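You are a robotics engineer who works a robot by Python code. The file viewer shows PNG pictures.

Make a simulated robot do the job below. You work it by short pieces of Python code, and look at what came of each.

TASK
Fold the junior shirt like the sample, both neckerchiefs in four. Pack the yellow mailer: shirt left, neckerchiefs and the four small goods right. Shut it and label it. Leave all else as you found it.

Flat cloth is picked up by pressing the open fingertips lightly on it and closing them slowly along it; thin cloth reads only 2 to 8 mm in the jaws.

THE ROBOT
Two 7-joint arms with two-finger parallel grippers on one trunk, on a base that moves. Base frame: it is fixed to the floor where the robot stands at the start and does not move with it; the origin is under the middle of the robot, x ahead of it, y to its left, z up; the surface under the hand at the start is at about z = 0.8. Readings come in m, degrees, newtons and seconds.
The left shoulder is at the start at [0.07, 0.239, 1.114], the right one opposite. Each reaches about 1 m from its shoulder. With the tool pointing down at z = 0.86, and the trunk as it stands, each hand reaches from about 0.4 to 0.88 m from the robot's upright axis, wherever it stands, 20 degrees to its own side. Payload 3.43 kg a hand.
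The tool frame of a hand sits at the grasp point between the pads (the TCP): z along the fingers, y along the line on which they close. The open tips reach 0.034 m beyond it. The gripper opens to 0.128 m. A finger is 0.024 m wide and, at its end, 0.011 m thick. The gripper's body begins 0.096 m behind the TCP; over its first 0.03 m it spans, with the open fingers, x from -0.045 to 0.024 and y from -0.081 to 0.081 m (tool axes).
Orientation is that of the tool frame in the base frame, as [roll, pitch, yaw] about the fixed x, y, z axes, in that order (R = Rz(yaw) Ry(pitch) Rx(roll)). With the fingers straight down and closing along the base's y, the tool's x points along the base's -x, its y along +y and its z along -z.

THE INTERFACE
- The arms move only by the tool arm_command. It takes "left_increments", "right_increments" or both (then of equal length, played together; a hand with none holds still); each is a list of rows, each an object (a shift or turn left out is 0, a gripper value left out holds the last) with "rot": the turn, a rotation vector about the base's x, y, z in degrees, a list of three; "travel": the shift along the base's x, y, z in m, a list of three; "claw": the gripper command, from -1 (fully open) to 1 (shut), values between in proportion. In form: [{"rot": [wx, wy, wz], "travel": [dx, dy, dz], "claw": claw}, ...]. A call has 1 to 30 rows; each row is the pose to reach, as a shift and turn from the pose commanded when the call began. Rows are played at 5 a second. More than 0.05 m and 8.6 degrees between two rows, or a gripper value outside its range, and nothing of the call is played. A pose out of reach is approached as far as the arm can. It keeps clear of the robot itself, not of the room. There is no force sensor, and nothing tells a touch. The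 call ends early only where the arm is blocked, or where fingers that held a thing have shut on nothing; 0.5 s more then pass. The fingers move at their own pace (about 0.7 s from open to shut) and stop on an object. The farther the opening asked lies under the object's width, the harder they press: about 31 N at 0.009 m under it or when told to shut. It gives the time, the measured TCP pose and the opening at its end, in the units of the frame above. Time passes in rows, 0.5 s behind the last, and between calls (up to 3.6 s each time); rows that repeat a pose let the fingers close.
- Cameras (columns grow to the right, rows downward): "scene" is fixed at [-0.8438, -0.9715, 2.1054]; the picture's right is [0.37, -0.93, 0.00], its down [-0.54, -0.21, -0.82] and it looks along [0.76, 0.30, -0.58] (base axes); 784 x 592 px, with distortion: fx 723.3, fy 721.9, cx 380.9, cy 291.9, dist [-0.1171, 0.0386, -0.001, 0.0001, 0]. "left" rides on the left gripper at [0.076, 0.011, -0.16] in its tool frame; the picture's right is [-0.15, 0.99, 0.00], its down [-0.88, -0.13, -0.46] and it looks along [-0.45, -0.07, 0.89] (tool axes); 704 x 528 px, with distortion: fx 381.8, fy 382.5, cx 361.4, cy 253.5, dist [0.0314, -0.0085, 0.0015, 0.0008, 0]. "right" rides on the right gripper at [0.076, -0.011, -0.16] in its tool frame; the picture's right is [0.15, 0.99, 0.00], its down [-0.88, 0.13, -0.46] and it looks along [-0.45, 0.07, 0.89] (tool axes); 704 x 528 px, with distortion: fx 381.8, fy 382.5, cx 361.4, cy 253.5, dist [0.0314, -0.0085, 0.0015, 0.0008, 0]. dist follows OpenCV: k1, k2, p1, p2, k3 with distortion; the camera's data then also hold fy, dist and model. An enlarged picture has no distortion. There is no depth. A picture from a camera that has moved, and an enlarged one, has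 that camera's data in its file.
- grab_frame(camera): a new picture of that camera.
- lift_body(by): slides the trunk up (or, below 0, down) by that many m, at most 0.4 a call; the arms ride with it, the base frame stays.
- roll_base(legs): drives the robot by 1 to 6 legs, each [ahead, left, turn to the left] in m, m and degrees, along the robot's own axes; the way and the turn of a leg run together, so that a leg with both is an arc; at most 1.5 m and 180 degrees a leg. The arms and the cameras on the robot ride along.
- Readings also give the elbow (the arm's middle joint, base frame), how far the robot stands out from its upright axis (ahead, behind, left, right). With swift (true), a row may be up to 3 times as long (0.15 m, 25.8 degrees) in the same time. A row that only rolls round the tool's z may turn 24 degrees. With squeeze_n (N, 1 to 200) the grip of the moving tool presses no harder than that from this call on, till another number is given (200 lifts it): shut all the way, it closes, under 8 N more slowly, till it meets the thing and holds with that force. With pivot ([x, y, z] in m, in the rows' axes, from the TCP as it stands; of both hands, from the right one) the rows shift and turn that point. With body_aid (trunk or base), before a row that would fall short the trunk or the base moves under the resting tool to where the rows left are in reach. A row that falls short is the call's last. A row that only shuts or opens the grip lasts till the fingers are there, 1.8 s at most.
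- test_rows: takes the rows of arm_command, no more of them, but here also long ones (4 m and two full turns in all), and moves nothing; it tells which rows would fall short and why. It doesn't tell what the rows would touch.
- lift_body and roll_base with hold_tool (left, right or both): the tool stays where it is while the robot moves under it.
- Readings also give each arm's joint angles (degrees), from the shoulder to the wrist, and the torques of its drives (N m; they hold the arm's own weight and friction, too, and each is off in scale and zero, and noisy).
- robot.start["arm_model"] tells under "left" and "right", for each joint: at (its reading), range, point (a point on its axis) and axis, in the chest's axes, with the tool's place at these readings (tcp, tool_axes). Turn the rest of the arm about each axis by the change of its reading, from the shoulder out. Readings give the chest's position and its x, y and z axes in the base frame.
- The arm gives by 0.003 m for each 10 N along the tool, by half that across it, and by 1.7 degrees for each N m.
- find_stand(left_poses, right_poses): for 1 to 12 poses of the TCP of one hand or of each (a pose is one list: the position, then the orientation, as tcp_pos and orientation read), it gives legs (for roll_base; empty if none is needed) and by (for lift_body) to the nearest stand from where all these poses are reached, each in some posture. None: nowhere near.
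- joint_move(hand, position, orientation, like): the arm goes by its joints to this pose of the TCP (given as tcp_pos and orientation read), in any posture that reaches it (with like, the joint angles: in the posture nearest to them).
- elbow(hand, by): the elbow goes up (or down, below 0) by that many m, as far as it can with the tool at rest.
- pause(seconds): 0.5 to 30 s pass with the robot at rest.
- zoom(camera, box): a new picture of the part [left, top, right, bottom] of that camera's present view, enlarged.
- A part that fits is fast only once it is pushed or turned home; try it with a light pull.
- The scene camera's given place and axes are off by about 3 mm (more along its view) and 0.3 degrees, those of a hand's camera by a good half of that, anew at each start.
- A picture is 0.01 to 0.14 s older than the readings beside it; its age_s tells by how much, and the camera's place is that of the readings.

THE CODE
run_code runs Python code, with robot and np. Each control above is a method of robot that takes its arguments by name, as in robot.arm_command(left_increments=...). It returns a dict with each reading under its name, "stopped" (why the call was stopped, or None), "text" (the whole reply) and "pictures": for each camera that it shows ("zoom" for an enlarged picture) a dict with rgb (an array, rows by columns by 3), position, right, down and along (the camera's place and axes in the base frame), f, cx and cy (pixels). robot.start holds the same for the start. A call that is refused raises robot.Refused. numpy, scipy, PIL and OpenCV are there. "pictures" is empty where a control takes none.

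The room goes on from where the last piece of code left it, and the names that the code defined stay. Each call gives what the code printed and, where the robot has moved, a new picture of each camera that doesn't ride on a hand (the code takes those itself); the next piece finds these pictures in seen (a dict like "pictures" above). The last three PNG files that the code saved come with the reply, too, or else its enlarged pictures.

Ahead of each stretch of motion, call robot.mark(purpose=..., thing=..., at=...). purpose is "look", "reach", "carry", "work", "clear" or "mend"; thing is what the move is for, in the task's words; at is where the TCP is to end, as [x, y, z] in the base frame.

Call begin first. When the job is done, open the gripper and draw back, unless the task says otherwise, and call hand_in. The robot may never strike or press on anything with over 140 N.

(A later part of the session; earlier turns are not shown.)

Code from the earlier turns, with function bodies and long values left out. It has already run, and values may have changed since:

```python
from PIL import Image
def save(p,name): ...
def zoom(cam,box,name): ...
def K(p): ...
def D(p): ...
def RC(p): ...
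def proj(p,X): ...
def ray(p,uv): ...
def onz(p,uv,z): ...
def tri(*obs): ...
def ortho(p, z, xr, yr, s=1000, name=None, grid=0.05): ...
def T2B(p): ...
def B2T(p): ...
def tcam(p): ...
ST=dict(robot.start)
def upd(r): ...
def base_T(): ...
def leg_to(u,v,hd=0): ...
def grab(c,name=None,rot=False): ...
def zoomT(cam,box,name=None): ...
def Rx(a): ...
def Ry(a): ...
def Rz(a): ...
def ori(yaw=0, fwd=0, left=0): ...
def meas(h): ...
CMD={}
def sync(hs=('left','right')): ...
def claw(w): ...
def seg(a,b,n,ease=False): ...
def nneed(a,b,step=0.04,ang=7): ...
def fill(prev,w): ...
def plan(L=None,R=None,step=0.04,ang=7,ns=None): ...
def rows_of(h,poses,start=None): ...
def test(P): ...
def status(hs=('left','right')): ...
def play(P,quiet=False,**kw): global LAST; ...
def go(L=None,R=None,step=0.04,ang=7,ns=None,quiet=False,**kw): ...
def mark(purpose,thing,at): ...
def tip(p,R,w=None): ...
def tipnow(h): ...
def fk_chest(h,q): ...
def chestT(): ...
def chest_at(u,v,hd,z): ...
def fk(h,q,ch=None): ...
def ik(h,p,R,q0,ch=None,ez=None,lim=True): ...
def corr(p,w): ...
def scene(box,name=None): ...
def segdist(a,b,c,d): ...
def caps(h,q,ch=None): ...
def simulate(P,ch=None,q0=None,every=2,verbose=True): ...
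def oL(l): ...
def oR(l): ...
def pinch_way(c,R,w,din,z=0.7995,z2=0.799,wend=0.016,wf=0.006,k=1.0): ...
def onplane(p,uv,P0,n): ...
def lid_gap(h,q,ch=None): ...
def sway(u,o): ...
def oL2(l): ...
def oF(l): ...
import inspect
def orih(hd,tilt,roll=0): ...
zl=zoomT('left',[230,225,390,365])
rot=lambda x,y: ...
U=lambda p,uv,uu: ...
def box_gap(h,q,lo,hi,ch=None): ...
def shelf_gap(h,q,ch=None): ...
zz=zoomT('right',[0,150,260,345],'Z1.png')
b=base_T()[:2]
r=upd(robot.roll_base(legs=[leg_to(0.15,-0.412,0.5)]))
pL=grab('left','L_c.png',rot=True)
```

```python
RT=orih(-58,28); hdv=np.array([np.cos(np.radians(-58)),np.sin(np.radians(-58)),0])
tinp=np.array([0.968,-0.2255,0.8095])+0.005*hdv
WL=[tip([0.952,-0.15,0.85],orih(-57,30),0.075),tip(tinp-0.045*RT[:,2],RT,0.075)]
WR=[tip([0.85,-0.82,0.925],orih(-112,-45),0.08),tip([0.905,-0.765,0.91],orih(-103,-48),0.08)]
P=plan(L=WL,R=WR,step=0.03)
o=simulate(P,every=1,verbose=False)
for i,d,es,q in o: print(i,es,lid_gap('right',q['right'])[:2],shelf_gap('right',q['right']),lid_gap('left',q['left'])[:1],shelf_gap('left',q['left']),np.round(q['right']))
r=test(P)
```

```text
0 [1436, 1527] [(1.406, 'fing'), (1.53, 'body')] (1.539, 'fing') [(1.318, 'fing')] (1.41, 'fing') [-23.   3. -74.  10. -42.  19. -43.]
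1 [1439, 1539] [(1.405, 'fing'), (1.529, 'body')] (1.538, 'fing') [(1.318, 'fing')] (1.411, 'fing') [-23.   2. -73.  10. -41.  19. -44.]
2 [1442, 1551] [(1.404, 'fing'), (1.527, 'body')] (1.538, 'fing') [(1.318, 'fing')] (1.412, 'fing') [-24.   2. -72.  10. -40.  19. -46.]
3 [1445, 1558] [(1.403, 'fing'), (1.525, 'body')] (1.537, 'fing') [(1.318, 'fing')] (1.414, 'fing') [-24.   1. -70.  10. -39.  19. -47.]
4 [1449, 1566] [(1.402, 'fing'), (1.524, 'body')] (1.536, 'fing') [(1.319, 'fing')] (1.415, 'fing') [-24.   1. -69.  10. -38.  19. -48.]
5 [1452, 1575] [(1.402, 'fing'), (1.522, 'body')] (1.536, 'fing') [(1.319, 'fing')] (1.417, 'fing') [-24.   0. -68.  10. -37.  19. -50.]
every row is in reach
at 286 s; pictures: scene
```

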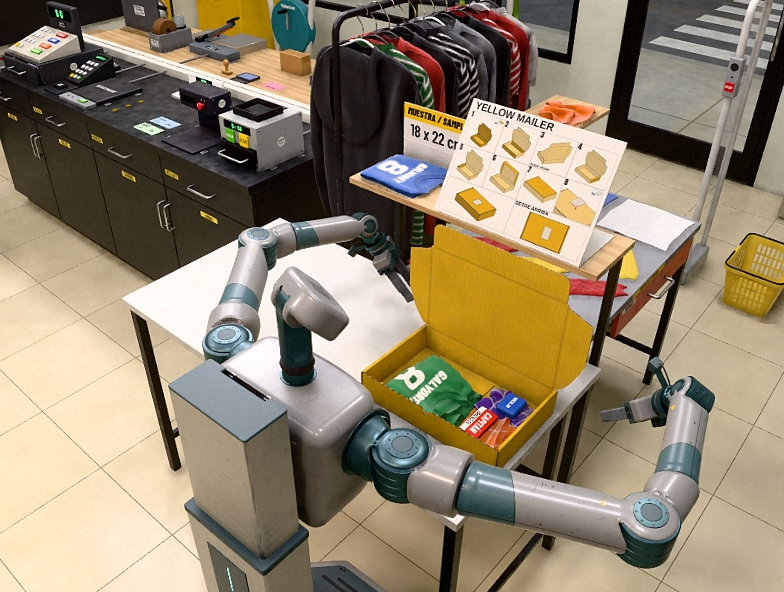

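```python
Rtin=orih(-58,28)
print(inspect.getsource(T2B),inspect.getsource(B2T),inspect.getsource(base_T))
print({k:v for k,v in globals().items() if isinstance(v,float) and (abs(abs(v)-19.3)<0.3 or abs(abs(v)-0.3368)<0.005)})
RT=Rz(-19.3)
status(); print(base_T()); print(CMD['left'][0],CMD['right'][0])
```

```text
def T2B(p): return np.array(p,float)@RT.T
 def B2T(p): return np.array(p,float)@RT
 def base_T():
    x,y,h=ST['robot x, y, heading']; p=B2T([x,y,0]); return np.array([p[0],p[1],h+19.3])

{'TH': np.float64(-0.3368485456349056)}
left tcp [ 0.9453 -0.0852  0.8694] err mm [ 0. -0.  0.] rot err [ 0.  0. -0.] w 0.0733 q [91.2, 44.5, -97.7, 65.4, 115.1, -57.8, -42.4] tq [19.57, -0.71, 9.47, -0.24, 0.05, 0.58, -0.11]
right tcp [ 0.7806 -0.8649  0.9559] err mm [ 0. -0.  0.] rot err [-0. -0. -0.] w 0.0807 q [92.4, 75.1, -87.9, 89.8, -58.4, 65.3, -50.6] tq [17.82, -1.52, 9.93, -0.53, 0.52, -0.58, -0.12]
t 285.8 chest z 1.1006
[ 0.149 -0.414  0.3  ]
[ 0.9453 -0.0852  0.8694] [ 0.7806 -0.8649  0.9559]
at 286 s; pictures: none, as the robot has not moved
```

```python
WL=[tip([0.952,-0.15,0.85],orih(-57,30),0.075),tip(tinp-0.045*Rtin[:,2],Rtin,0.075)]
WR=[tip([0.85,-0.82,0.925],orih(-112,-45),0.08),tip([0.905,-0.765,0.91],orih(-103,-48),0.08)]
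P=plan(L=WL,R=WR,step=0.03)
def check(P,every=1):
    o=simulate(P,every=every,verbose=False)
    for i,d,es,q in o: print(i,es,'arms %.2f'%d[0],*[(h[0],lid_gap(h,q[h])[0],shelf_gap(h,q[h]),np.round(q[h]).astype(int).tolist()) for h in P])
    return o
o=check(P); r=test(P)
```

```text
0 [0, 0] arms 0.36 ('l', (0.077, 'body'), (0.051, 'body'), [92, 43, -98, 65, 115, -58, -41]) ('r', (0.081, 'fing'), (0.205, 'cam'), [91, 71, -87, 84, -56, 67, -55])
1 [0, 0] arms 0.36 ('l', (0.061, 'body'), (0.052, 'fore'), [92, 41, -99, 66, 114, -59, -39]) ('r', (0.074, 'fing'), (0.196, 'cam'), [90, 68, -87, 79, -54, 68, -60])
2 [0, 0] arms 0.36 ('l', (0.047, 'body'), (0.047, 'fore'), [93, 40, -100, 67, 113, -59, -37]) ('r', (0.071, 'fing'), (0.188, 'cam'), [89, 64, -86, 73, -52, 70, -65])
3 [0, 0] arms 0.36 ('l', (0.034, 'body'), (0.045, 'fore'), [94, 38, -100, 66, 112, -59, -35]) ('r', (0.065, 'fing'), (0.173, 'cam'), [88, 60, -85, 68, -50, 72, -68])
4 [0, 0] arms 0.36 ('l', (0.025, 'body'), (0.043, 'fore'), [94, 36, -101, 66, 112, -59, -34]) ('r', (0.067, 'fing'), (0.161, 'cam'), [87, 55, -85, 62, -49, 75, -72])
5 [0, 0] arms 0.36 ('l', (0.023, 'body'), (0.041, 'fore'), [94, 34, -101, 66, 111, -59, -32]) ('r', (0.076, 'fing'), (0.141, 'fing'), [86, 50, -84, 55, -47, 77, -77])
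every row is in reach
at 286 s; pictures: scene
```

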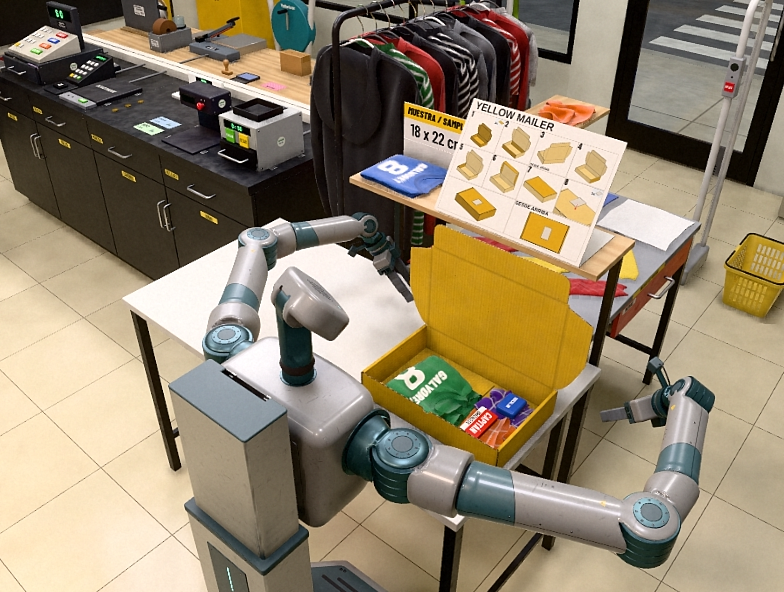

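```python
mark('reach','pin tin and fourth small good',[0.962,-0.216,0.84])
ok=play(P)
pR=grab('right','R_c.png'); pL=grab('left','L_c.png',rot=True)
```

```text
left tcp [ 0.951  -0.1982  0.8792] err mm [-0.   0.1 -0.1] rot err [0.1 0.3 0.1] w 0.0733 q [94.6, 34.4, -100.9, 67.2, 110.6, -59.1, -30.8] tq [20.72, -0.83, 9.6, -0.51, -0.08, 0.56, -0.12]
right tcp [ 0.8993 -0.7895  0.9327] err mm [-0.   0.1 -0.1] rot err [ 0.2 -0.  -0.1] w 0.0807 q [86.1, 51.2, -83.1, 57.2, -48.0, 76.8, -75.6] tq [26.34, 0.53, 8.15, 0.43, 0.81, -0.31, -0.03]
t 287.8 chest z 1.1004
at 288 s; pictures: scene, R_c.png, L_c.png
```

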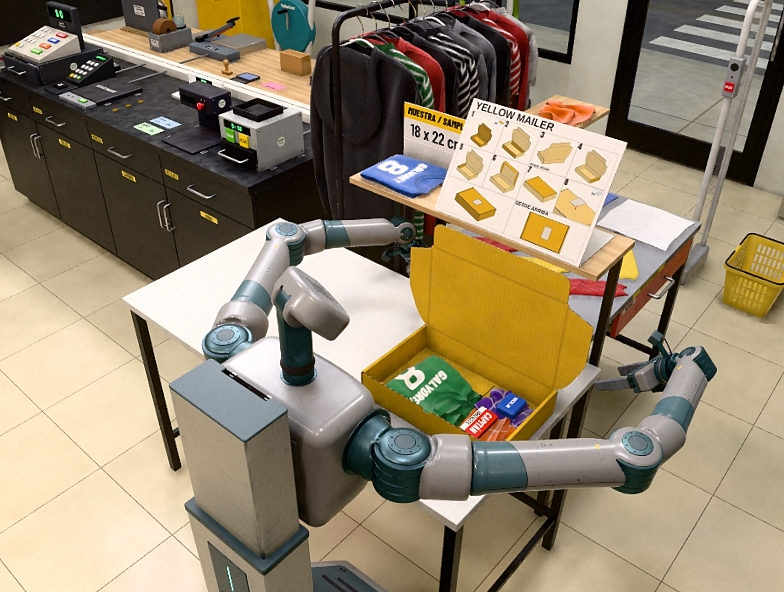

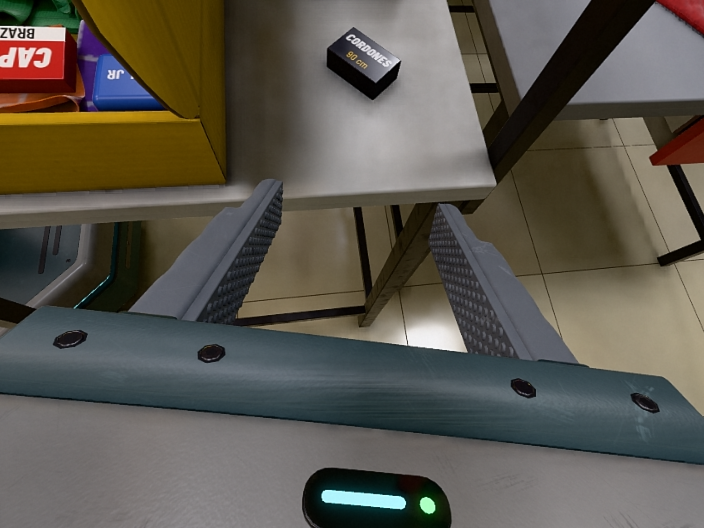

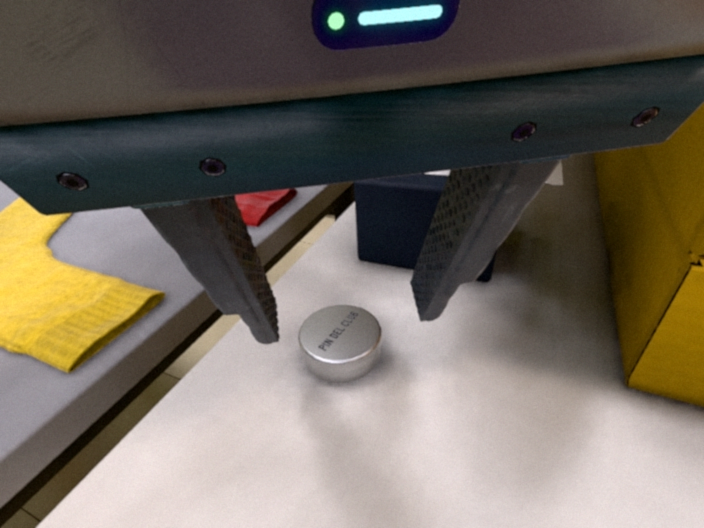

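```python
zk=zoomT('right',[305,10,425,110],'Z1.png')
print('tin',np.round(onz(pL,(703-340,527-332),0.821),4))
print('label corner',[np.round(onz(pL,(703-563,527-184),h),3) for h in (0.873,0.878)], np.round(onz(pL,(703-426,527-175),0.874),3))
print('block',onz(pL,(703-359,527-259),0.801),onz(pL,(703-489,527-281),0.801))
print('box back-left bottom',onz(pL,(703-629,527-387),0.801))
zz=zoomT('left',[110,300,270,400]); Image.fromarray(zz['rgb'][::-1,::-1]).save('Z2.png')
```

```text
tin [ 0.9668 -0.223   0.821 ]
label corner [array([ 0.858, -0.361,  0.873]), array([ 0.859, -0.348,  0.878])] [ 0.95  -0.352  0.874]
block [ 0.9996 -0.3302  0.801 ] [ 0.8916 -0.3341  0.801 ]
box back-left bottom [ 0.8092 -0.2593  0.801 ]
at 288 s; pictures: Z1.png, Z2.png
```

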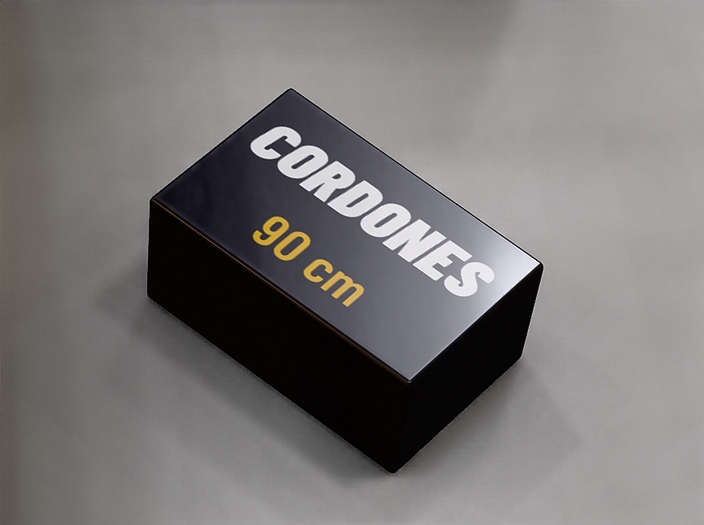

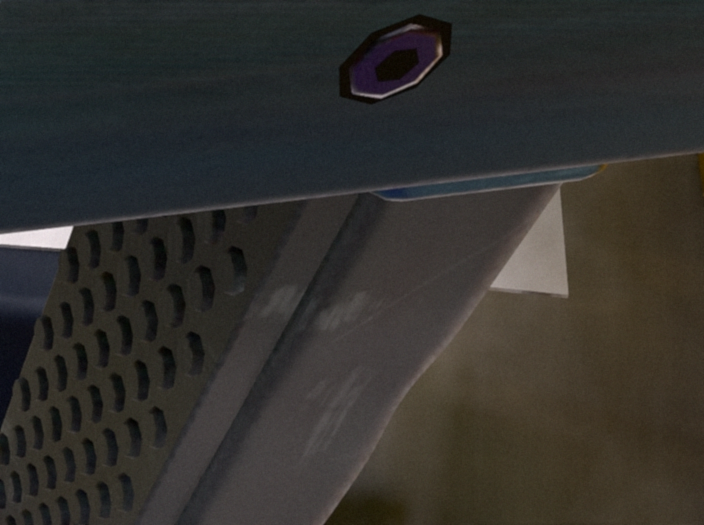

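```python
Bt=[onz(zk,uv,0.801) for uv in [(147,295),(393,473),(521,357)]]; print(np.round(Bt,4))
for h in (0.822,0.826,0.830):
    T=[onz(zk,uv,h) for uv in [(150,200),(410,382),(543,265),(291,88)]]
    print(h,np.round(np.array(T[:3])-Bt,4)[:,:2].tolist(),'c',np.round(np.mean(T,0),4),'L',np.linalg.norm(T[0]-T[1]).round(4),'W',np.linalg.norm(T[1]-T[2]).round(4),'long ang',np.degrees(np.arctan2(*(T[1]-T[0])[[1,0]])).round(1),'short ang',np.degrees(np.arctan2(*(T[2]-T[1])[[1,0]])).round(1))
```

```text
[[ 0.9111 -0.5463  0.801 ]
 [ 0.9522 -0.5896  0.801 ]
 [ 0.9809 -0.5627  0.801 ]]
0.822 [[0.0, 0.0002], [0.0002, 0.0009], [-0.0001, 0.0005]] c [ 0.9461 -0.5539  0.822 ] L 0.0593 W 0.0389 long ang -45.8 short ang 42.9
0.826 [[-0.0005, -0.0043], [-0.0009, -0.0029], [-0.0016, -0.0037]] c [ 0.945  -0.5583  0.826 ] L 0.0584 W 0.0383 long ang -45.8 short ang 42.9
0.83 [[-0.0011, -0.0088], [-0.0021, -0.0068], [-0.0032, -0.008]] c [ 0.944  -0.5627  0.83  ] L 0.0575 W 0.0377 long ang -45.8 short ang 42.9
at 288 s; pictures: none, as the robot has not moved
```

```python
def far(hd,tl): return orih(hd-180,-tl)
lc=np.array([0.946,-0.5545,0.0])
for hd,tl in [(78,58),(78,63),(80,68),(83,63),(83,68)]:
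    hv=np.array([np.cos(np.radians(hd)),np.sin(np.radians(hd)),0]); Rk=far(hd,tl)
    pk=lc+0.010*hv+[0,0,0.804+0.012*np.sin(np.radians(tl))]
    P=plan(R=[tip(pk-0.085*hv+[0,0,0.035],Rk,0.098),tip(pk,Rk,0.098)],step=0.03)
    o=simulate(P,every=2,verbose=False); q=o[-1][3]['right']
    print(hd,tl,o[-1][2],lid_gap('right',q),shelf_gap('right',q),np.round(q),np.round(fk('right',q)[2][[3,5]],3).tolist())
```

```text
78 58 [0] [(0.003, 'fore'), (0.01, 'body'), (0.042, 'wrist')] (0.028, 'body') [ 74.  35. -81.  57. -45.  57. -77.] [[0.581, -0.867, 1.005], [0.9, -0.769, 0.957]]
78 63 [0] [(0.009, 'body'), (0.011, 'fore'), (0.042, 'wrist')] (0.03, 'body') [ 71.  35. -78.  56. -40.  57. -81.] [[0.576, -0.868, 0.989], [0.898, -0.78, 0.937]]
80 68 [0] [(0.014, 'body'), (0.018, 'fore'), (0.049, 'wrist')] (0.027, 'body') [ 69.  33. -75.  50. -36.  62. -88.] [[0.578, -0.856, 0.975], [0.904, -0.791, 0.916]]
83 63 [0] [(0.011, 'fore'), (0.02, 'body'), (0.059, 'wrist')] (0.017, 'body') [ 72.  31. -77.  47. -39.  66. -87.] [[0.59, -0.844, 0.991], [0.918, -0.783, 0.937]]
83 68 [0] [(0.017, 'fore'), (0.021, 'body'), (0.059, 'wrist')] (0.019, 'body') [ 70.  30. -75.  45. -36.  68. -91.] [[0.587, -0.84, 0.977], [0.917, -0.793, 0.916]]
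at 288 s; pictures: none, as the robot has not moved
```

```python
hd,tl=80,68
hv=np.array([np.cos(np.radians(hd)),np.sin(np.radians(hd)),0]); Rk=far(hd,tl)
pk=lc+0.010*hv+[0,0,0.804+0.012*np.sin(np.radians(tl))]
tinp=np.array([0.9672,-0.224,0.8095])+0.005*hdv
WR=[tip([0.922,-0.69,0.875],far(79,60),0.092),tip(pk-0.075*hv+[0,0,0.025],Rk,0.098)]
WL=[tip(tinp-0.02*Rtin[:,2],Rtin,0.075),tip(tinp,Rtin,0.075)]
P=plan(L=WL,R=WR,step=0.03)
o=check(P,2); r=test(P)
mark('reach','pin tin and laces carton',(tinp-0.034*Rtin[:,2]).tolist())
if 'every row' in r['text']: ok=play(P)
print(B2T(ST['right_elbow']),lid_gap('right',np.array(ST['right_joint angles'])))
pR=grab('right','R_c.png'); pL=grab('left','L_c.png',rot=True)
```

```text
1 [0, 0] arms 0.36 ('l', (0.027, 'body'), (0.054, 'fore'), [93, 33, -101, 65, 111, -58, -32]) ('r', (0.06, 'body'), (0.111, 'fing'), [80, 47, -80, 54, -42, 74, -81])
3 [0, 0] arms 0.36 ('l', (0.03, 'body'), (0.066, 'fore'), [92, 32, -101, 64, 111, -57, -33]) ('r', (0.027, 'body'), (0.096, 'fing'), [75, 43, -77, 53, -38, 71, -85])
5 [0, 0] arms 0.36 ('l', (0.033, 'body'), (0.076, 'fore'), [91, 31, -101, 62, 110, -57, -33]) ('r', (0.003, 'body'), (0.08, 'body'), [70, 39, -74, 50, -35, 68, -89])
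every row is in reach
left tcp [ 0.9624 -0.2154  0.8391] err mm [ 1.  -0.7 -0.4] rot err [0.1 0.3 0.1] w 0.0733 q [90.8, 31.3, -100.4, 63.5, 109.6, -56.7, -31.9] tq [21.26, -0.7, 9.28, -0.17, -0.18, 0.53, 0.03]
right tcp [ 0.9294 -0.65    0.853 ] err mm [ 0.1 -0.4  0.1] rot err [0.1 0.3 0. ] w 0.0992 q [70.9, 40.0, -75.2, 52.3, -33.8, 67.3, -88.6] tq [28.56, 4.58, 8.2, 1.83, 1.15, 0.03, -0.07]
t 290.7 chest z 1.1003
[ 0.5541 -0.9015  0.994 ] [(0.0, 'body'), (0.054, 'wrist'), (0.057, 'cam')]
at 291 s; pictures: scene, R_c.png, L_c.png
```

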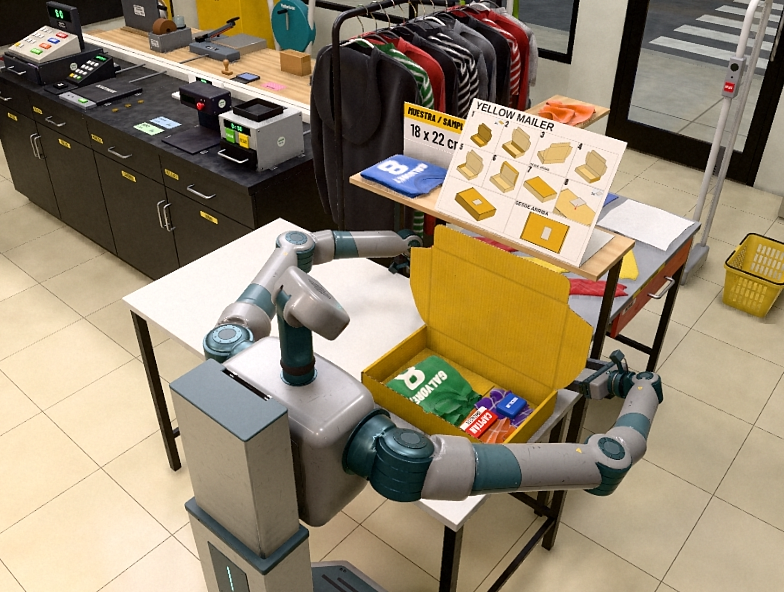

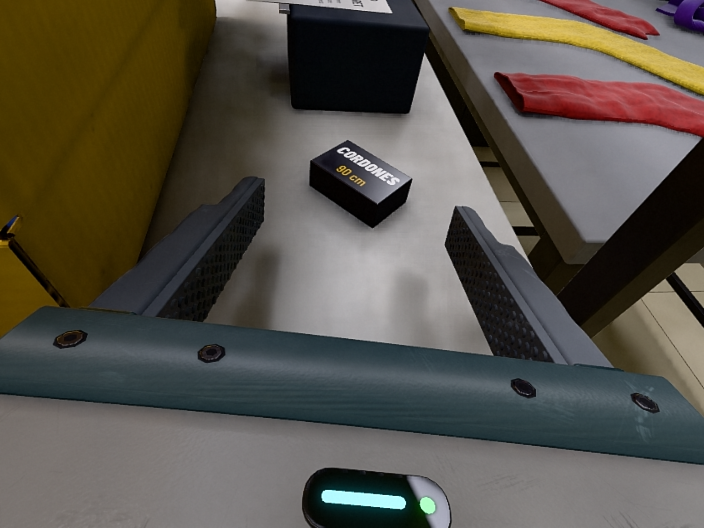

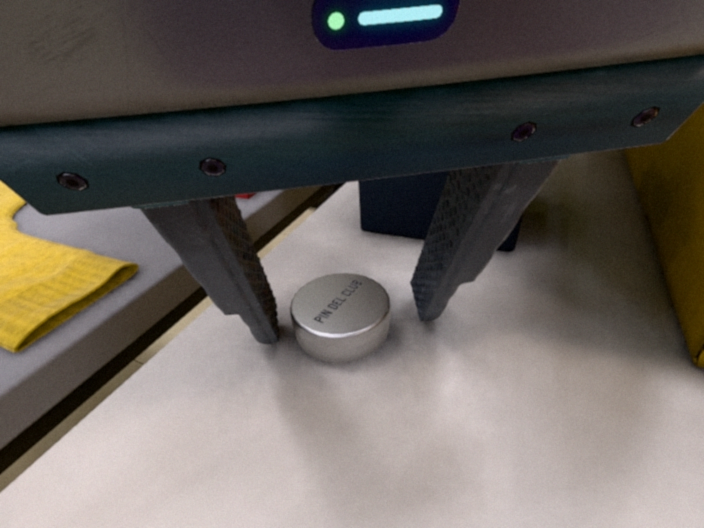

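```python
zd=zoomT('right',[225,0,445,130],'Z1.png'); zd2=zoomT('right',[230,0,347,60],'Z2.png'); zk=zoomT('right',[295,130,425,235],'Z3.png')
pRside=pR
```

```text
at 291 s; pictures: Z1.png, Z2.png, Z3.png
```

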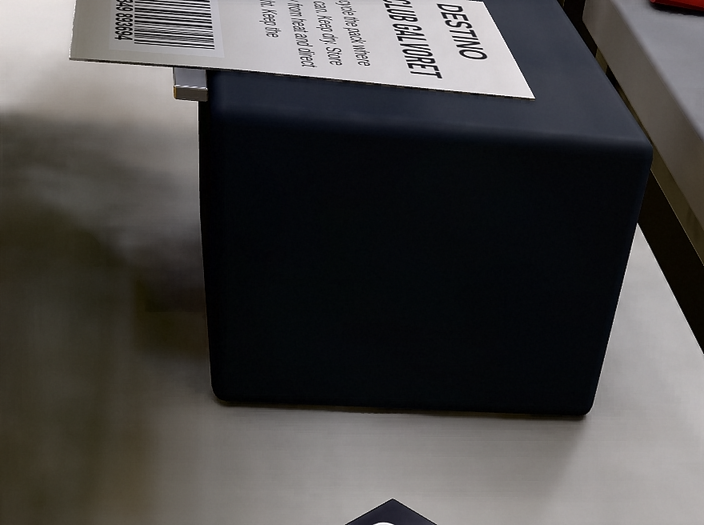

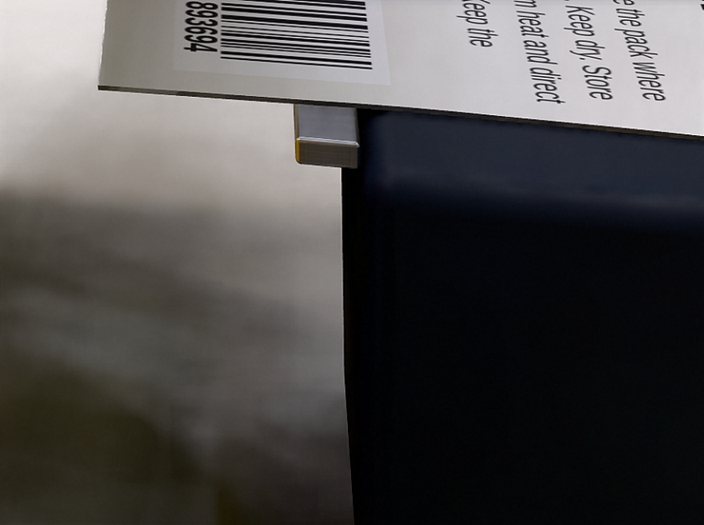

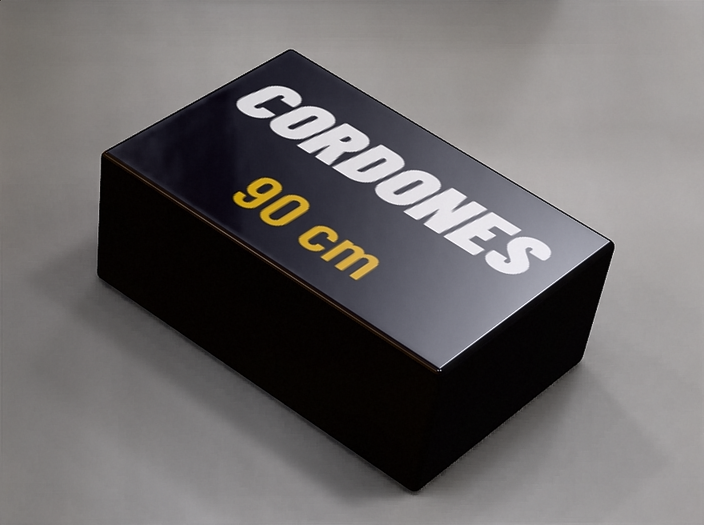

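```python
print('block right bottom',onz(zd,(214,402),0.801),onz(zd,(590,415),0.801))
print('label far-right corner',tri((zd,(534,97)),(zl,rot(322,153))))
for h in (0.872,0.875,0.878):
    print(h,'free corner',np.round(onz(zd2,(98,87),h),4),'far corner',np.round(onz(zd,(534,97),h),4),'lip',np.round(onz(zd2,(296,138),h),4),np.round(onz(zd2,(358,141),h),4))
T=[onz(zk,uv,0.822) for uv in [(103,154),(439,370),(613,243),(291,50)]]; print(np.round(T,4),np.mean(T,0))
lc=np.mean(T,0)*[1,1,0]; pk=lc+0.010*hv+[0,0,0.804+0.012*np.sin(np.radians(tl))]
P=plan(R=[tip(pk-0.03*hv+[0,0,0.006],Rk,0.098),tip(pk,Rk,0.098)],step=0.025)
o=simulate(P,every=1,verbose=False)
for x in o: q=x[3]['right']; print(lid_gap('right',q),shelf_gap('right',q))
```

```text
block right bottom [ 0.8983 -0.4435  0.801 ] [ 1.0085 -0.4381  0.801 ]
label far-right corner (array([ 0.9768, -0.4263,  0.8782]), [6.6860930584780895, 4.023077811370048])
0.872 free corner [ 0.8634 -0.411   0.872 ] far corner [ 0.9835 -0.4027  0.872 ] lip [ 0.889 -0.422  0.872] [ 0.8969 -0.4207  0.872 ]
0.875 free corner [ 0.8643 -0.4206  0.875 ] far corner [ 0.9812 -0.4125  0.875 ] lip [ 0.8892 -0.4312  0.875 ] [ 0.897 -0.43   0.875]
0.878 free corner [ 0.8652 -0.4301  0.878 ] far corner [ 0.9789 -0.4222  0.878 ] lip [ 0.8895 -0.4405  0.878 ] [ 0.897  -0.4393  0.878 ]
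[[ 0.9105 -0.5463  0.822 ]
 [ 0.9516 -0.5889  0.822 ]
 [ 0.9802 -0.5623  0.822 ]
 [ 0.9392 -0.519   0.822 ]] [ 0.9454 -0.5541  0.822 ]
[(0.003, 'body'), (0.05, 'wrist'), (0.057, 'cam')] (0.061, 'body')
[(0.007, 'body'), (0.043, 'fore'), (0.048, 'wrist')] (0.045, 'body')
[(0.01, 'body'), (0.03, 'fore'), (0.048, 'wrist')] (0.035, 'body')
[(0.014, 'body'), (0.018, 'fore'), (0.048, 'wrist')] (0.027, 'body')
at 291 s; pictures: none, as the robot has not moved
```

```python
mark('reach','laces carton',(pk-0.034*Rk[:,2]).tolist())
ok=play(P)
print(lid_gap('right',np.array(ST['right_joint angles'])))
if ok: ok=go(L=[(None,None,0.0),(None,None,0.0)],R=[(None,None,0.0),(None,None,0.0)],ns=[1,1],squeeze_n=5)
pR=grab('right','R_c.png'); pL=grab('left','L_c.png',rot=True)
```

```text
right tcp [ 0.9419 -0.5763  0.8279] err mm [ 0.3 -0.9  0. ] rot err [0.1 0.3 0. ] w 0.0992 q [69.4, 33.9, -75.4, 52.4, -35.8, 61.2, -87.3] tq [29.45, 2.81, 7.94, 2.36, 1.11, -0.01, -0.07]
t 292.1 chest z 1.1003
[(0.01, 'body'), (0.018, 'fore'), (0.045, 'wrist')]
left tcp [ 0.9619 -0.2155  0.8391] err mm [ 0.5 -0.8 -0.4] rot err [-0.   0.1  0.2] w 0.0507 q [90.7, 31.4, -100.2, 63.8, 109.4, -56.6, -31.8] tq [21.12, -0.61, 9.2, -0.05, -0.08, 0.52, -0.06]
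right tcp [ 0.9418 -0.5761  0.8281] err mm [ 0.2 -0.7  0.2] rot err [0.  0.1 0.1] w 0.0707 q [69.3, 33.9, -75.2, 52.4, -36.0, 61.2, -87.4] tq [29.27, 3.89, 6.98, 1.49, 0.83, -0.02, -0.08]
t 294.6 chest z 1.1003
at 295 s; pictures: scene, R_c.png, L_c.png
```

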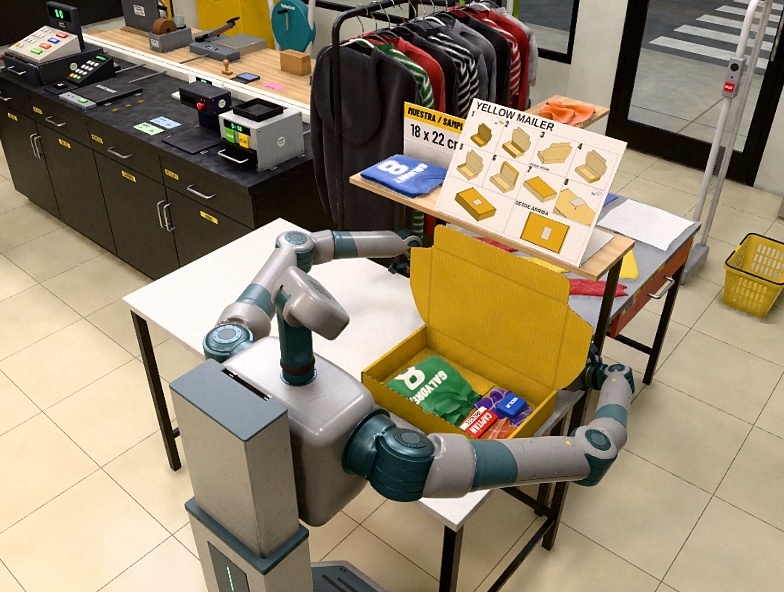

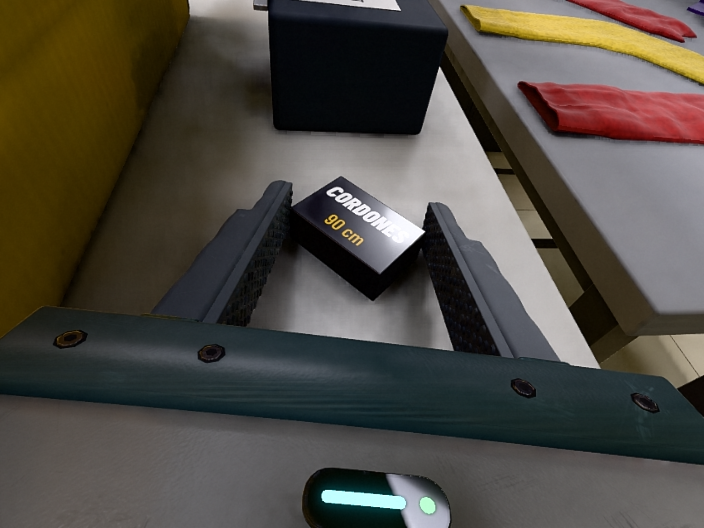

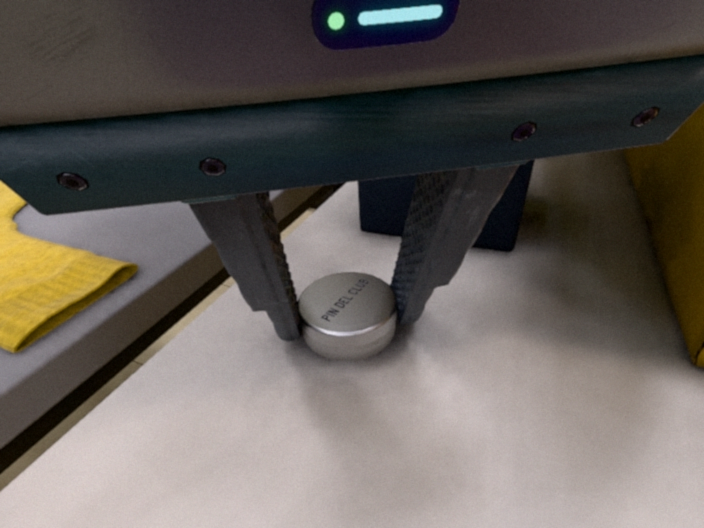

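```python
WR=[tip([0.942,-0.615,0.85],far(82,66),0.0),tip([0.932,-0.72,0.885],far(83,60)),tip([0.895,-0.795,0.915],far(83,56)),tip([0.80,-0.82,0.94],far(82,53)),tip([0.70,-0.76,0.945],far(81,52)),tip([0.658,-0.63,0.925],far(80,52)),tip([0.655,-0.556,0.885],far(80,52))]
WL=[tip([0.963,-0.205,0.845],orih(-59,28),0.0),tip([0.94,-0.14,0.865],orih(-60,28)),tip([0.88,-0.10,0.885],orih(-61,28)),tip([0.79,-0.10,0.91],orih(-62,28)),tip([0.71,-0.15,0.93],orih(-65,28)),tip([0.665,-0.23,0.935],orih(-70,28)),tip([0.64,-0.31,0.935],orih(-75,28))]
P=plan(L=WL,R=WR,step=0.035)
o=check(P,2); r=test(P)
```

```text
1 [0, 0] arms 0.35 ('l', (0.029, 'body'), (0.056, 'fore'), [92, 33, -100, 64, 111, -59, -34]) ('r', (0.012, 'body'), (0.05, 'body'), [72, 36, -75, 48, -36, 68, -88])
3 [0, 0] arms 0.36 ('l', (0.028, 'body'), (0.041, 'fore'), [93, 36, -99, 65, 111, -61, -35]) ('r', (0.024, 'body'), (0.083, 'fing'), [75, 38, -76, 44, -37, 75, -89])
5 [0, 0] arms 0.36 ('l', (0.041, 'body'), (0.033, 'fore'), [94, 39, -99, 67, 112, -63, -38]) ('r', (0.062, 'body'), (0.089, 'fing'), [78, 39, -77, 39, -38, 82, -90])
7 [0, 0] arms 0.36 ('l', (0.057, 'body'), (0.023, 'fore'), [96, 44, -99, 72, 112, -64, -38]) ('r', (0.087, 'fing'), (0.118, 'fing'), [81, 42, -78, 37, -40, 87, -91])
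9 [0, 0] arms 0.36 ('l', (0.082, 'body'), (0.023, 'fore'), [97, 51, -99, 80, 111, -65, -37]) ('r', (0.081, 'fing'), (0.166, 'fing'), [83, 47, -79, 39, -41, 91, -90])
11 [0, 0] arms 0.36 ('l', (0.074, 'fing'), (0.059, 'fore'), [100, 58, -99, 94, 109, -65, -30]) ('r', (0.059, 'fing'), (0.218, 'cam'), [83, 60, -79, 62, -42, 84, -82])
13 [0, 0] arms 0.36 ('l', (0.074, 'fing'), (0.101, 'fore'), [103, 63, -99, 104, 108, -65, -25]) ('r', (0.061, 'fing'), (0.225, 'cam'), [83, 69, -79, 78, -42, 78, -76])
15 [0, 0] arms 0.36 ('l', (0.084, 'fing'), (0.117, 'body'), [105, 64, -99, 112, 106, -65, -19]) ('r', (0.08, 'fing'), (0.226, 'cam'), [83, 75, -80, 93, -43, 72, -70])
17 [0, 0] arms 0.36 ('l', (0.098, 'body'), (0.134, 'body'), [106, 64, -99, 119, 105, -64, -14]) ('r', (0.108, 'fing'), (0.222, 'cam'), [83, 78, -80, 106, -46, 64, -63])
19 [0, 0] arms 0.36 ('l', (0.087, 'body'), (0.148, 'body'), [106, 61, -98, 124, 104, -63, -8]) ('r', (0.09, 'body'), (0.21, 'body'), [82, 77, -82, 116, -52, 54, -53])
21 [0, 0] arms 0.32 ('l', (0.087, 'body'), (0.16, 'body'), [107, 56, -98, 127, 102, -61, -3]) ('r', (0.087, 'body'), (0.214, 'body'), [82, 73, -84, 123, -60, 47, -43])
23 [0, 0] arms 0.22 ('l', (0.099, 'body'), (0.171, 'body'), [107, 50, -98, 129, 100, -59, 3]) ('r', (0.089, 'body'), (0.229, 'cam'), [81, 68, -87, 126, -70, 40, -34])
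every row is in reach
at 295 s; pictures: scene
```

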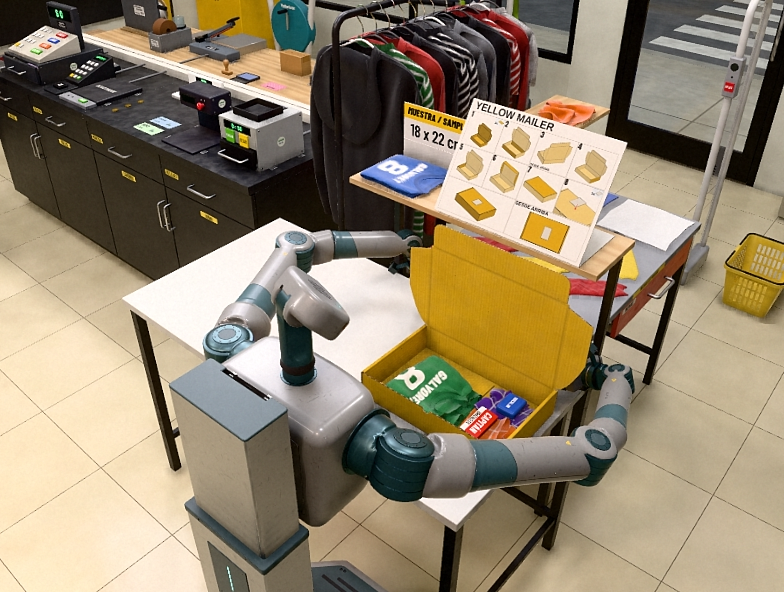

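```python
WL=[tip([0.962,-0.20,0.838],orih(-59,28),0.0),tip([0.94,-0.14,0.848],orih(-60,28)),tip([0.88,-0.10,0.856],orih(-61,28)),tip([0.79,-0.10,0.885],orih(-62,28)),tip([0.71,-0.15,0.925],orih(-65,28)),tip([0.665,-0.23,0.935],orih(-70,28)),tip([0.64,-0.31,0.935],orih(-75,28))]
mark('carry','laces carton and pin tin',[0.65,-0.578,0.866])
ok=go(L=WL[:1],R=WR[:1],step=0.025)
pR=grab('right','R_c.png'); pL=grab('left','L_c.png',rot=True)
```

```text
left tcp [ 0.9536 -0.1868  0.8675] err mm [-0.1 -0.5 -0.5] rot err [-0.   0.2  0.1] w 0.0507 q [93.0, 34.7, -100.0, 65.4, 111.1, -59.4, -34.2] tq [21.25, -1.07, 9.7, -0.45, -0.04, 0.49, -0.05]
right tcp [ 0.938  -0.6472  0.8645] err mm [ 0.4 -1.5  0.7] rot err [ 0.   0.  -0.1] w 0.0707 q [73.6, 37.6, -76.4, 48.0, -35.1, 71.0, -88.6] tq [30.35, 2.79, 7.56, 1.82, 1.07, 0.03, 0.06]
t 296.0 chest z 1.1007
at 296 s; pictures: scene, R_c.png, L_c.png
```

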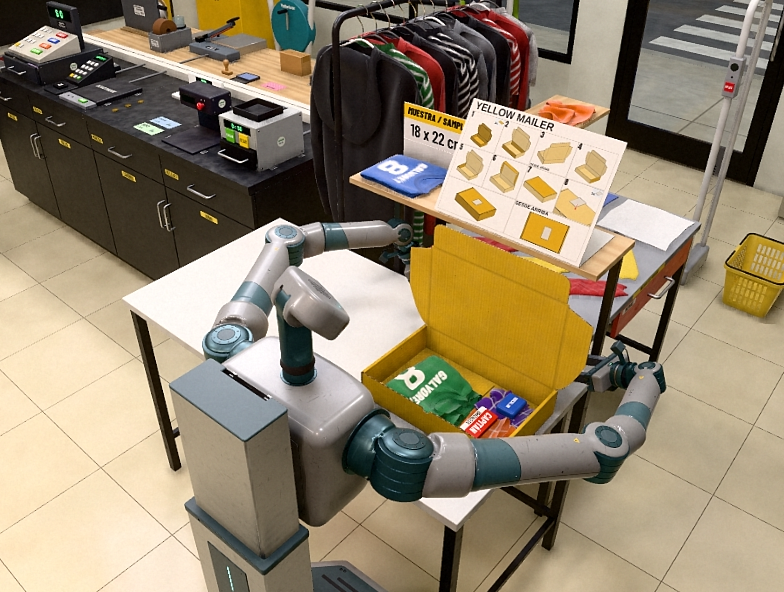

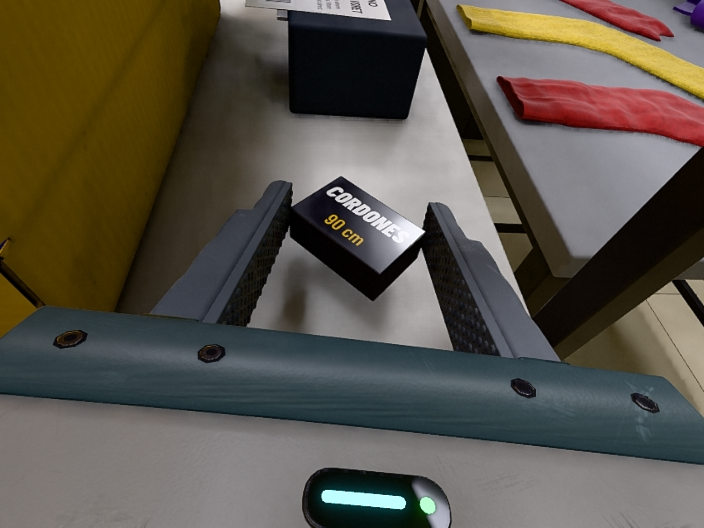

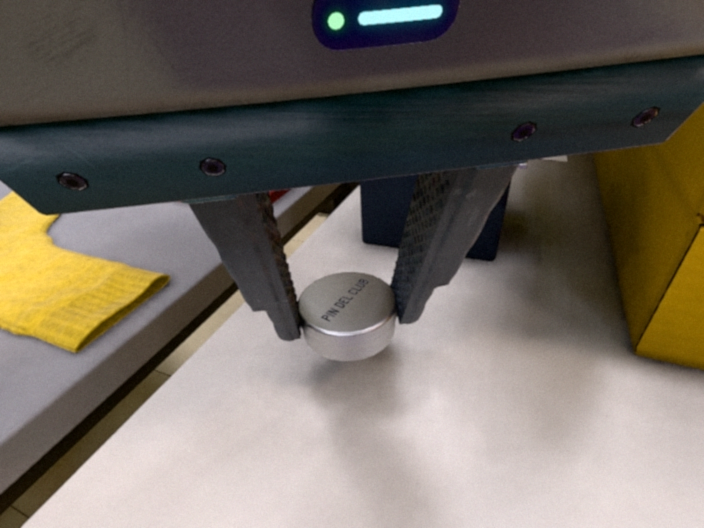

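```python
ok=go(L=WL[1:],R=WR[1:],step=0.035)
pR=grab('right','R_c.png'); pL=grab('left','L_c.png',rot=True); z=scene([400,330,580,480],'Z1.png')
```

```text
left tcp [ 0.6369 -0.2957  0.9643] err mm [ 1.1 -1.1 -0.7] rot err [ 0.1  0.1 -0. ] w 0.0507 q [108.3, 49.6, -99.4, 129.2, 100.5, -58.3, 3.2] tq [14.45, -2.12, 9.5, -1.27, -0.32, 0.56, -0.1]
right tcp [ 0.6514 -0.5832  0.9054] err mm [ 1.  -0.8 -0.5] rot err [ 0.1 -0.2  0.3] w 0.0707 q [82.6, 67.9, -89.4, 125.9, -69.3, 39.6, -35.1] tq [16.96, 1.27, 9.46, 1.07, 0.31, -0.74, -0.07]
t 301.5 chest z 1.1001
at 302 s; pictures: scene, R_c.png, L_c.png, Z1.png
```

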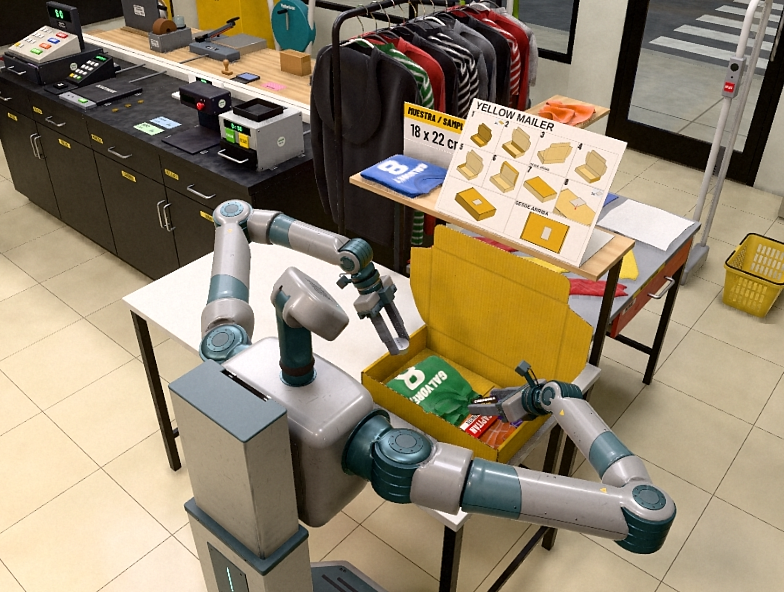

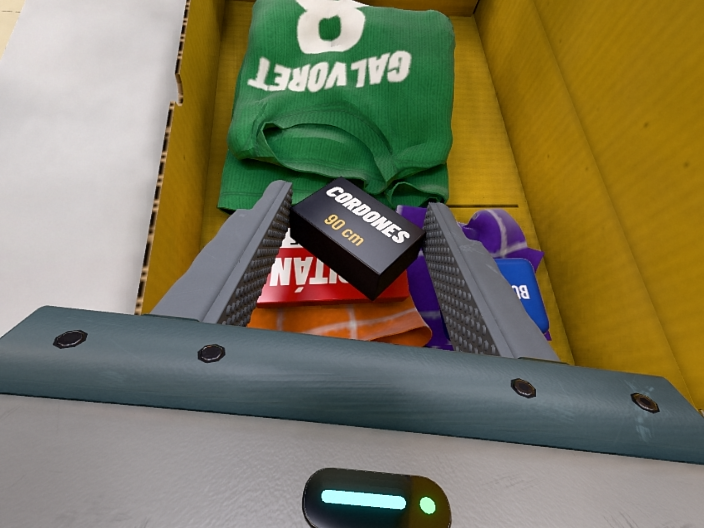

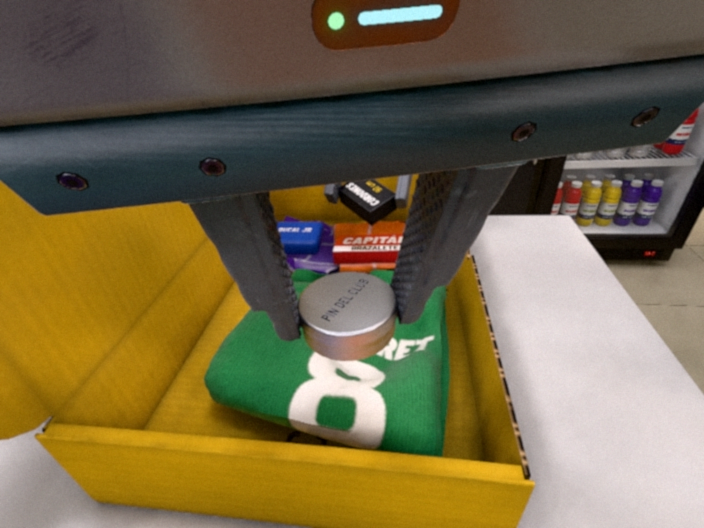

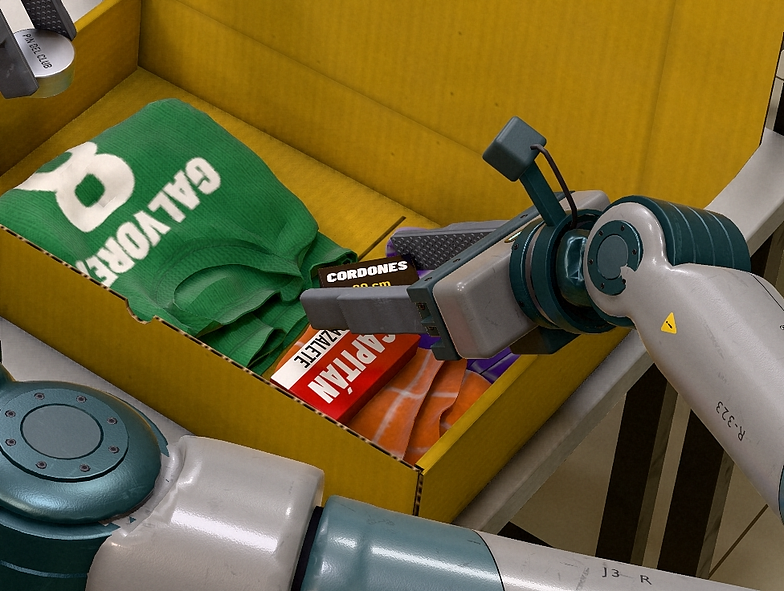

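```python
zc=zoomT('left',[280,240,440,360]); Image.fromarray(zc['rgb'][::-1,::-1]).save('Z2.png'); zc2=zoomT('right',[240,200,460,360],'Z3.png')
```

```text
at 302 s; pictures: Z2.png, Z3.png
```

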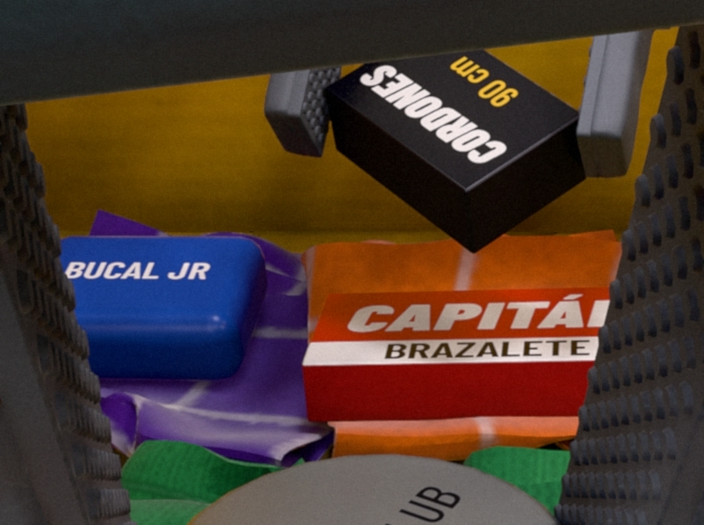

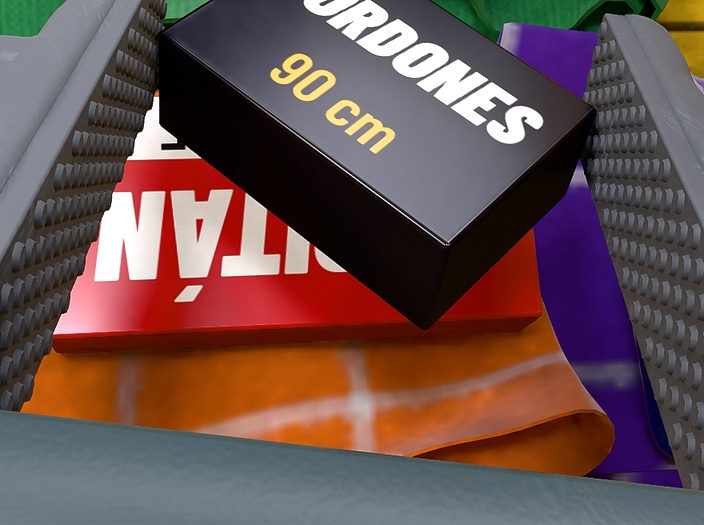

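```python
print('cap back-right top',tri((zc,rot(328,294)),(zc2,(541,316))))
print('cap accent',tri((zc,rot(571,296)),(zc2,(186,294))))
for h in (0.829,0.833,0.837): print(h,np.round(onz(zc,rot(303,364),h),4),np.round(onz(zc,rot(328,294),h),4),np.round(onz(z,(271,379),h),4),np.round(onz(zc2,(53,336),h),4))
print('laces lead top',tri((zc,rot(467,192)),(pR,(340,177))))
```

```text
cap back-right top (array([ 0.6909, -0.5858,  0.8267]), [7.175122714136684, 10.419542232610038])
cap accent (array([ 0.619 , -0.5791,  0.8297]), [5.7658289557610996, 8.388509620619805])
0.829 [ 0.6895 -0.542   0.829 ] [ 0.6879 -0.5807  0.829 ] [ 0.5941 -0.5376  0.829 ] [ 0.595  -0.5865  0.829 ]
0.833 [ 0.6881 -0.5356  0.833 ] [ 0.6866 -0.5737  0.833 ] [ 0.5908 -0.5397  0.833 ] [ 0.5955 -0.5877  0.833 ]
0.837 [ 0.6868 -0.5292  0.837 ] [ 0.6854 -0.5667  0.837 ] [ 0.5874 -0.5417  0.837 ] [ 0.5961 -0.589   0.837 ]
laces lead top (array([ 0.6441, -0.5325,  0.8856]), [7.514685037325524, 3.301395045163692])
at 302 s; pictures: none, as the robot has not moved
```

```python
ok=go(R=[tip([0.6505,-0.553,0.856],far(80,51),0.0),tip([0.650,-0.552,0.8445],far(80,51))],ns=[2,1],quiet=True)
mark('clear','laces carton',[0.66,-0.66,0.94])
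ok=go(R=[(None,None,0.086),tip([0.648,-0.575,0.88],far(80,51),0.088),tip([0.655,-0.64,0.92],far(80,51),0.07)],ns=[1,2,2])
pR=grab('right','R_c.png'); z=scene([400,330,580,480],'Z1.png')
```

```text
right tcp [ 0.6511 -0.667   0.9414] err mm [ 0.7 -1.   0. ] rot err [0.1 0.  0.1] w 0.071 q [82.4, 76.5, -82.6, 121.0, -56.4, 51.2, -47.8] tq [14.33, 1.6, 8.98, 0.16, 0.54, -0.68, 0.02]
t 304.9 chest z 1.1001
at 305 s; pictures: scene, R_c.png, Z1.png
```

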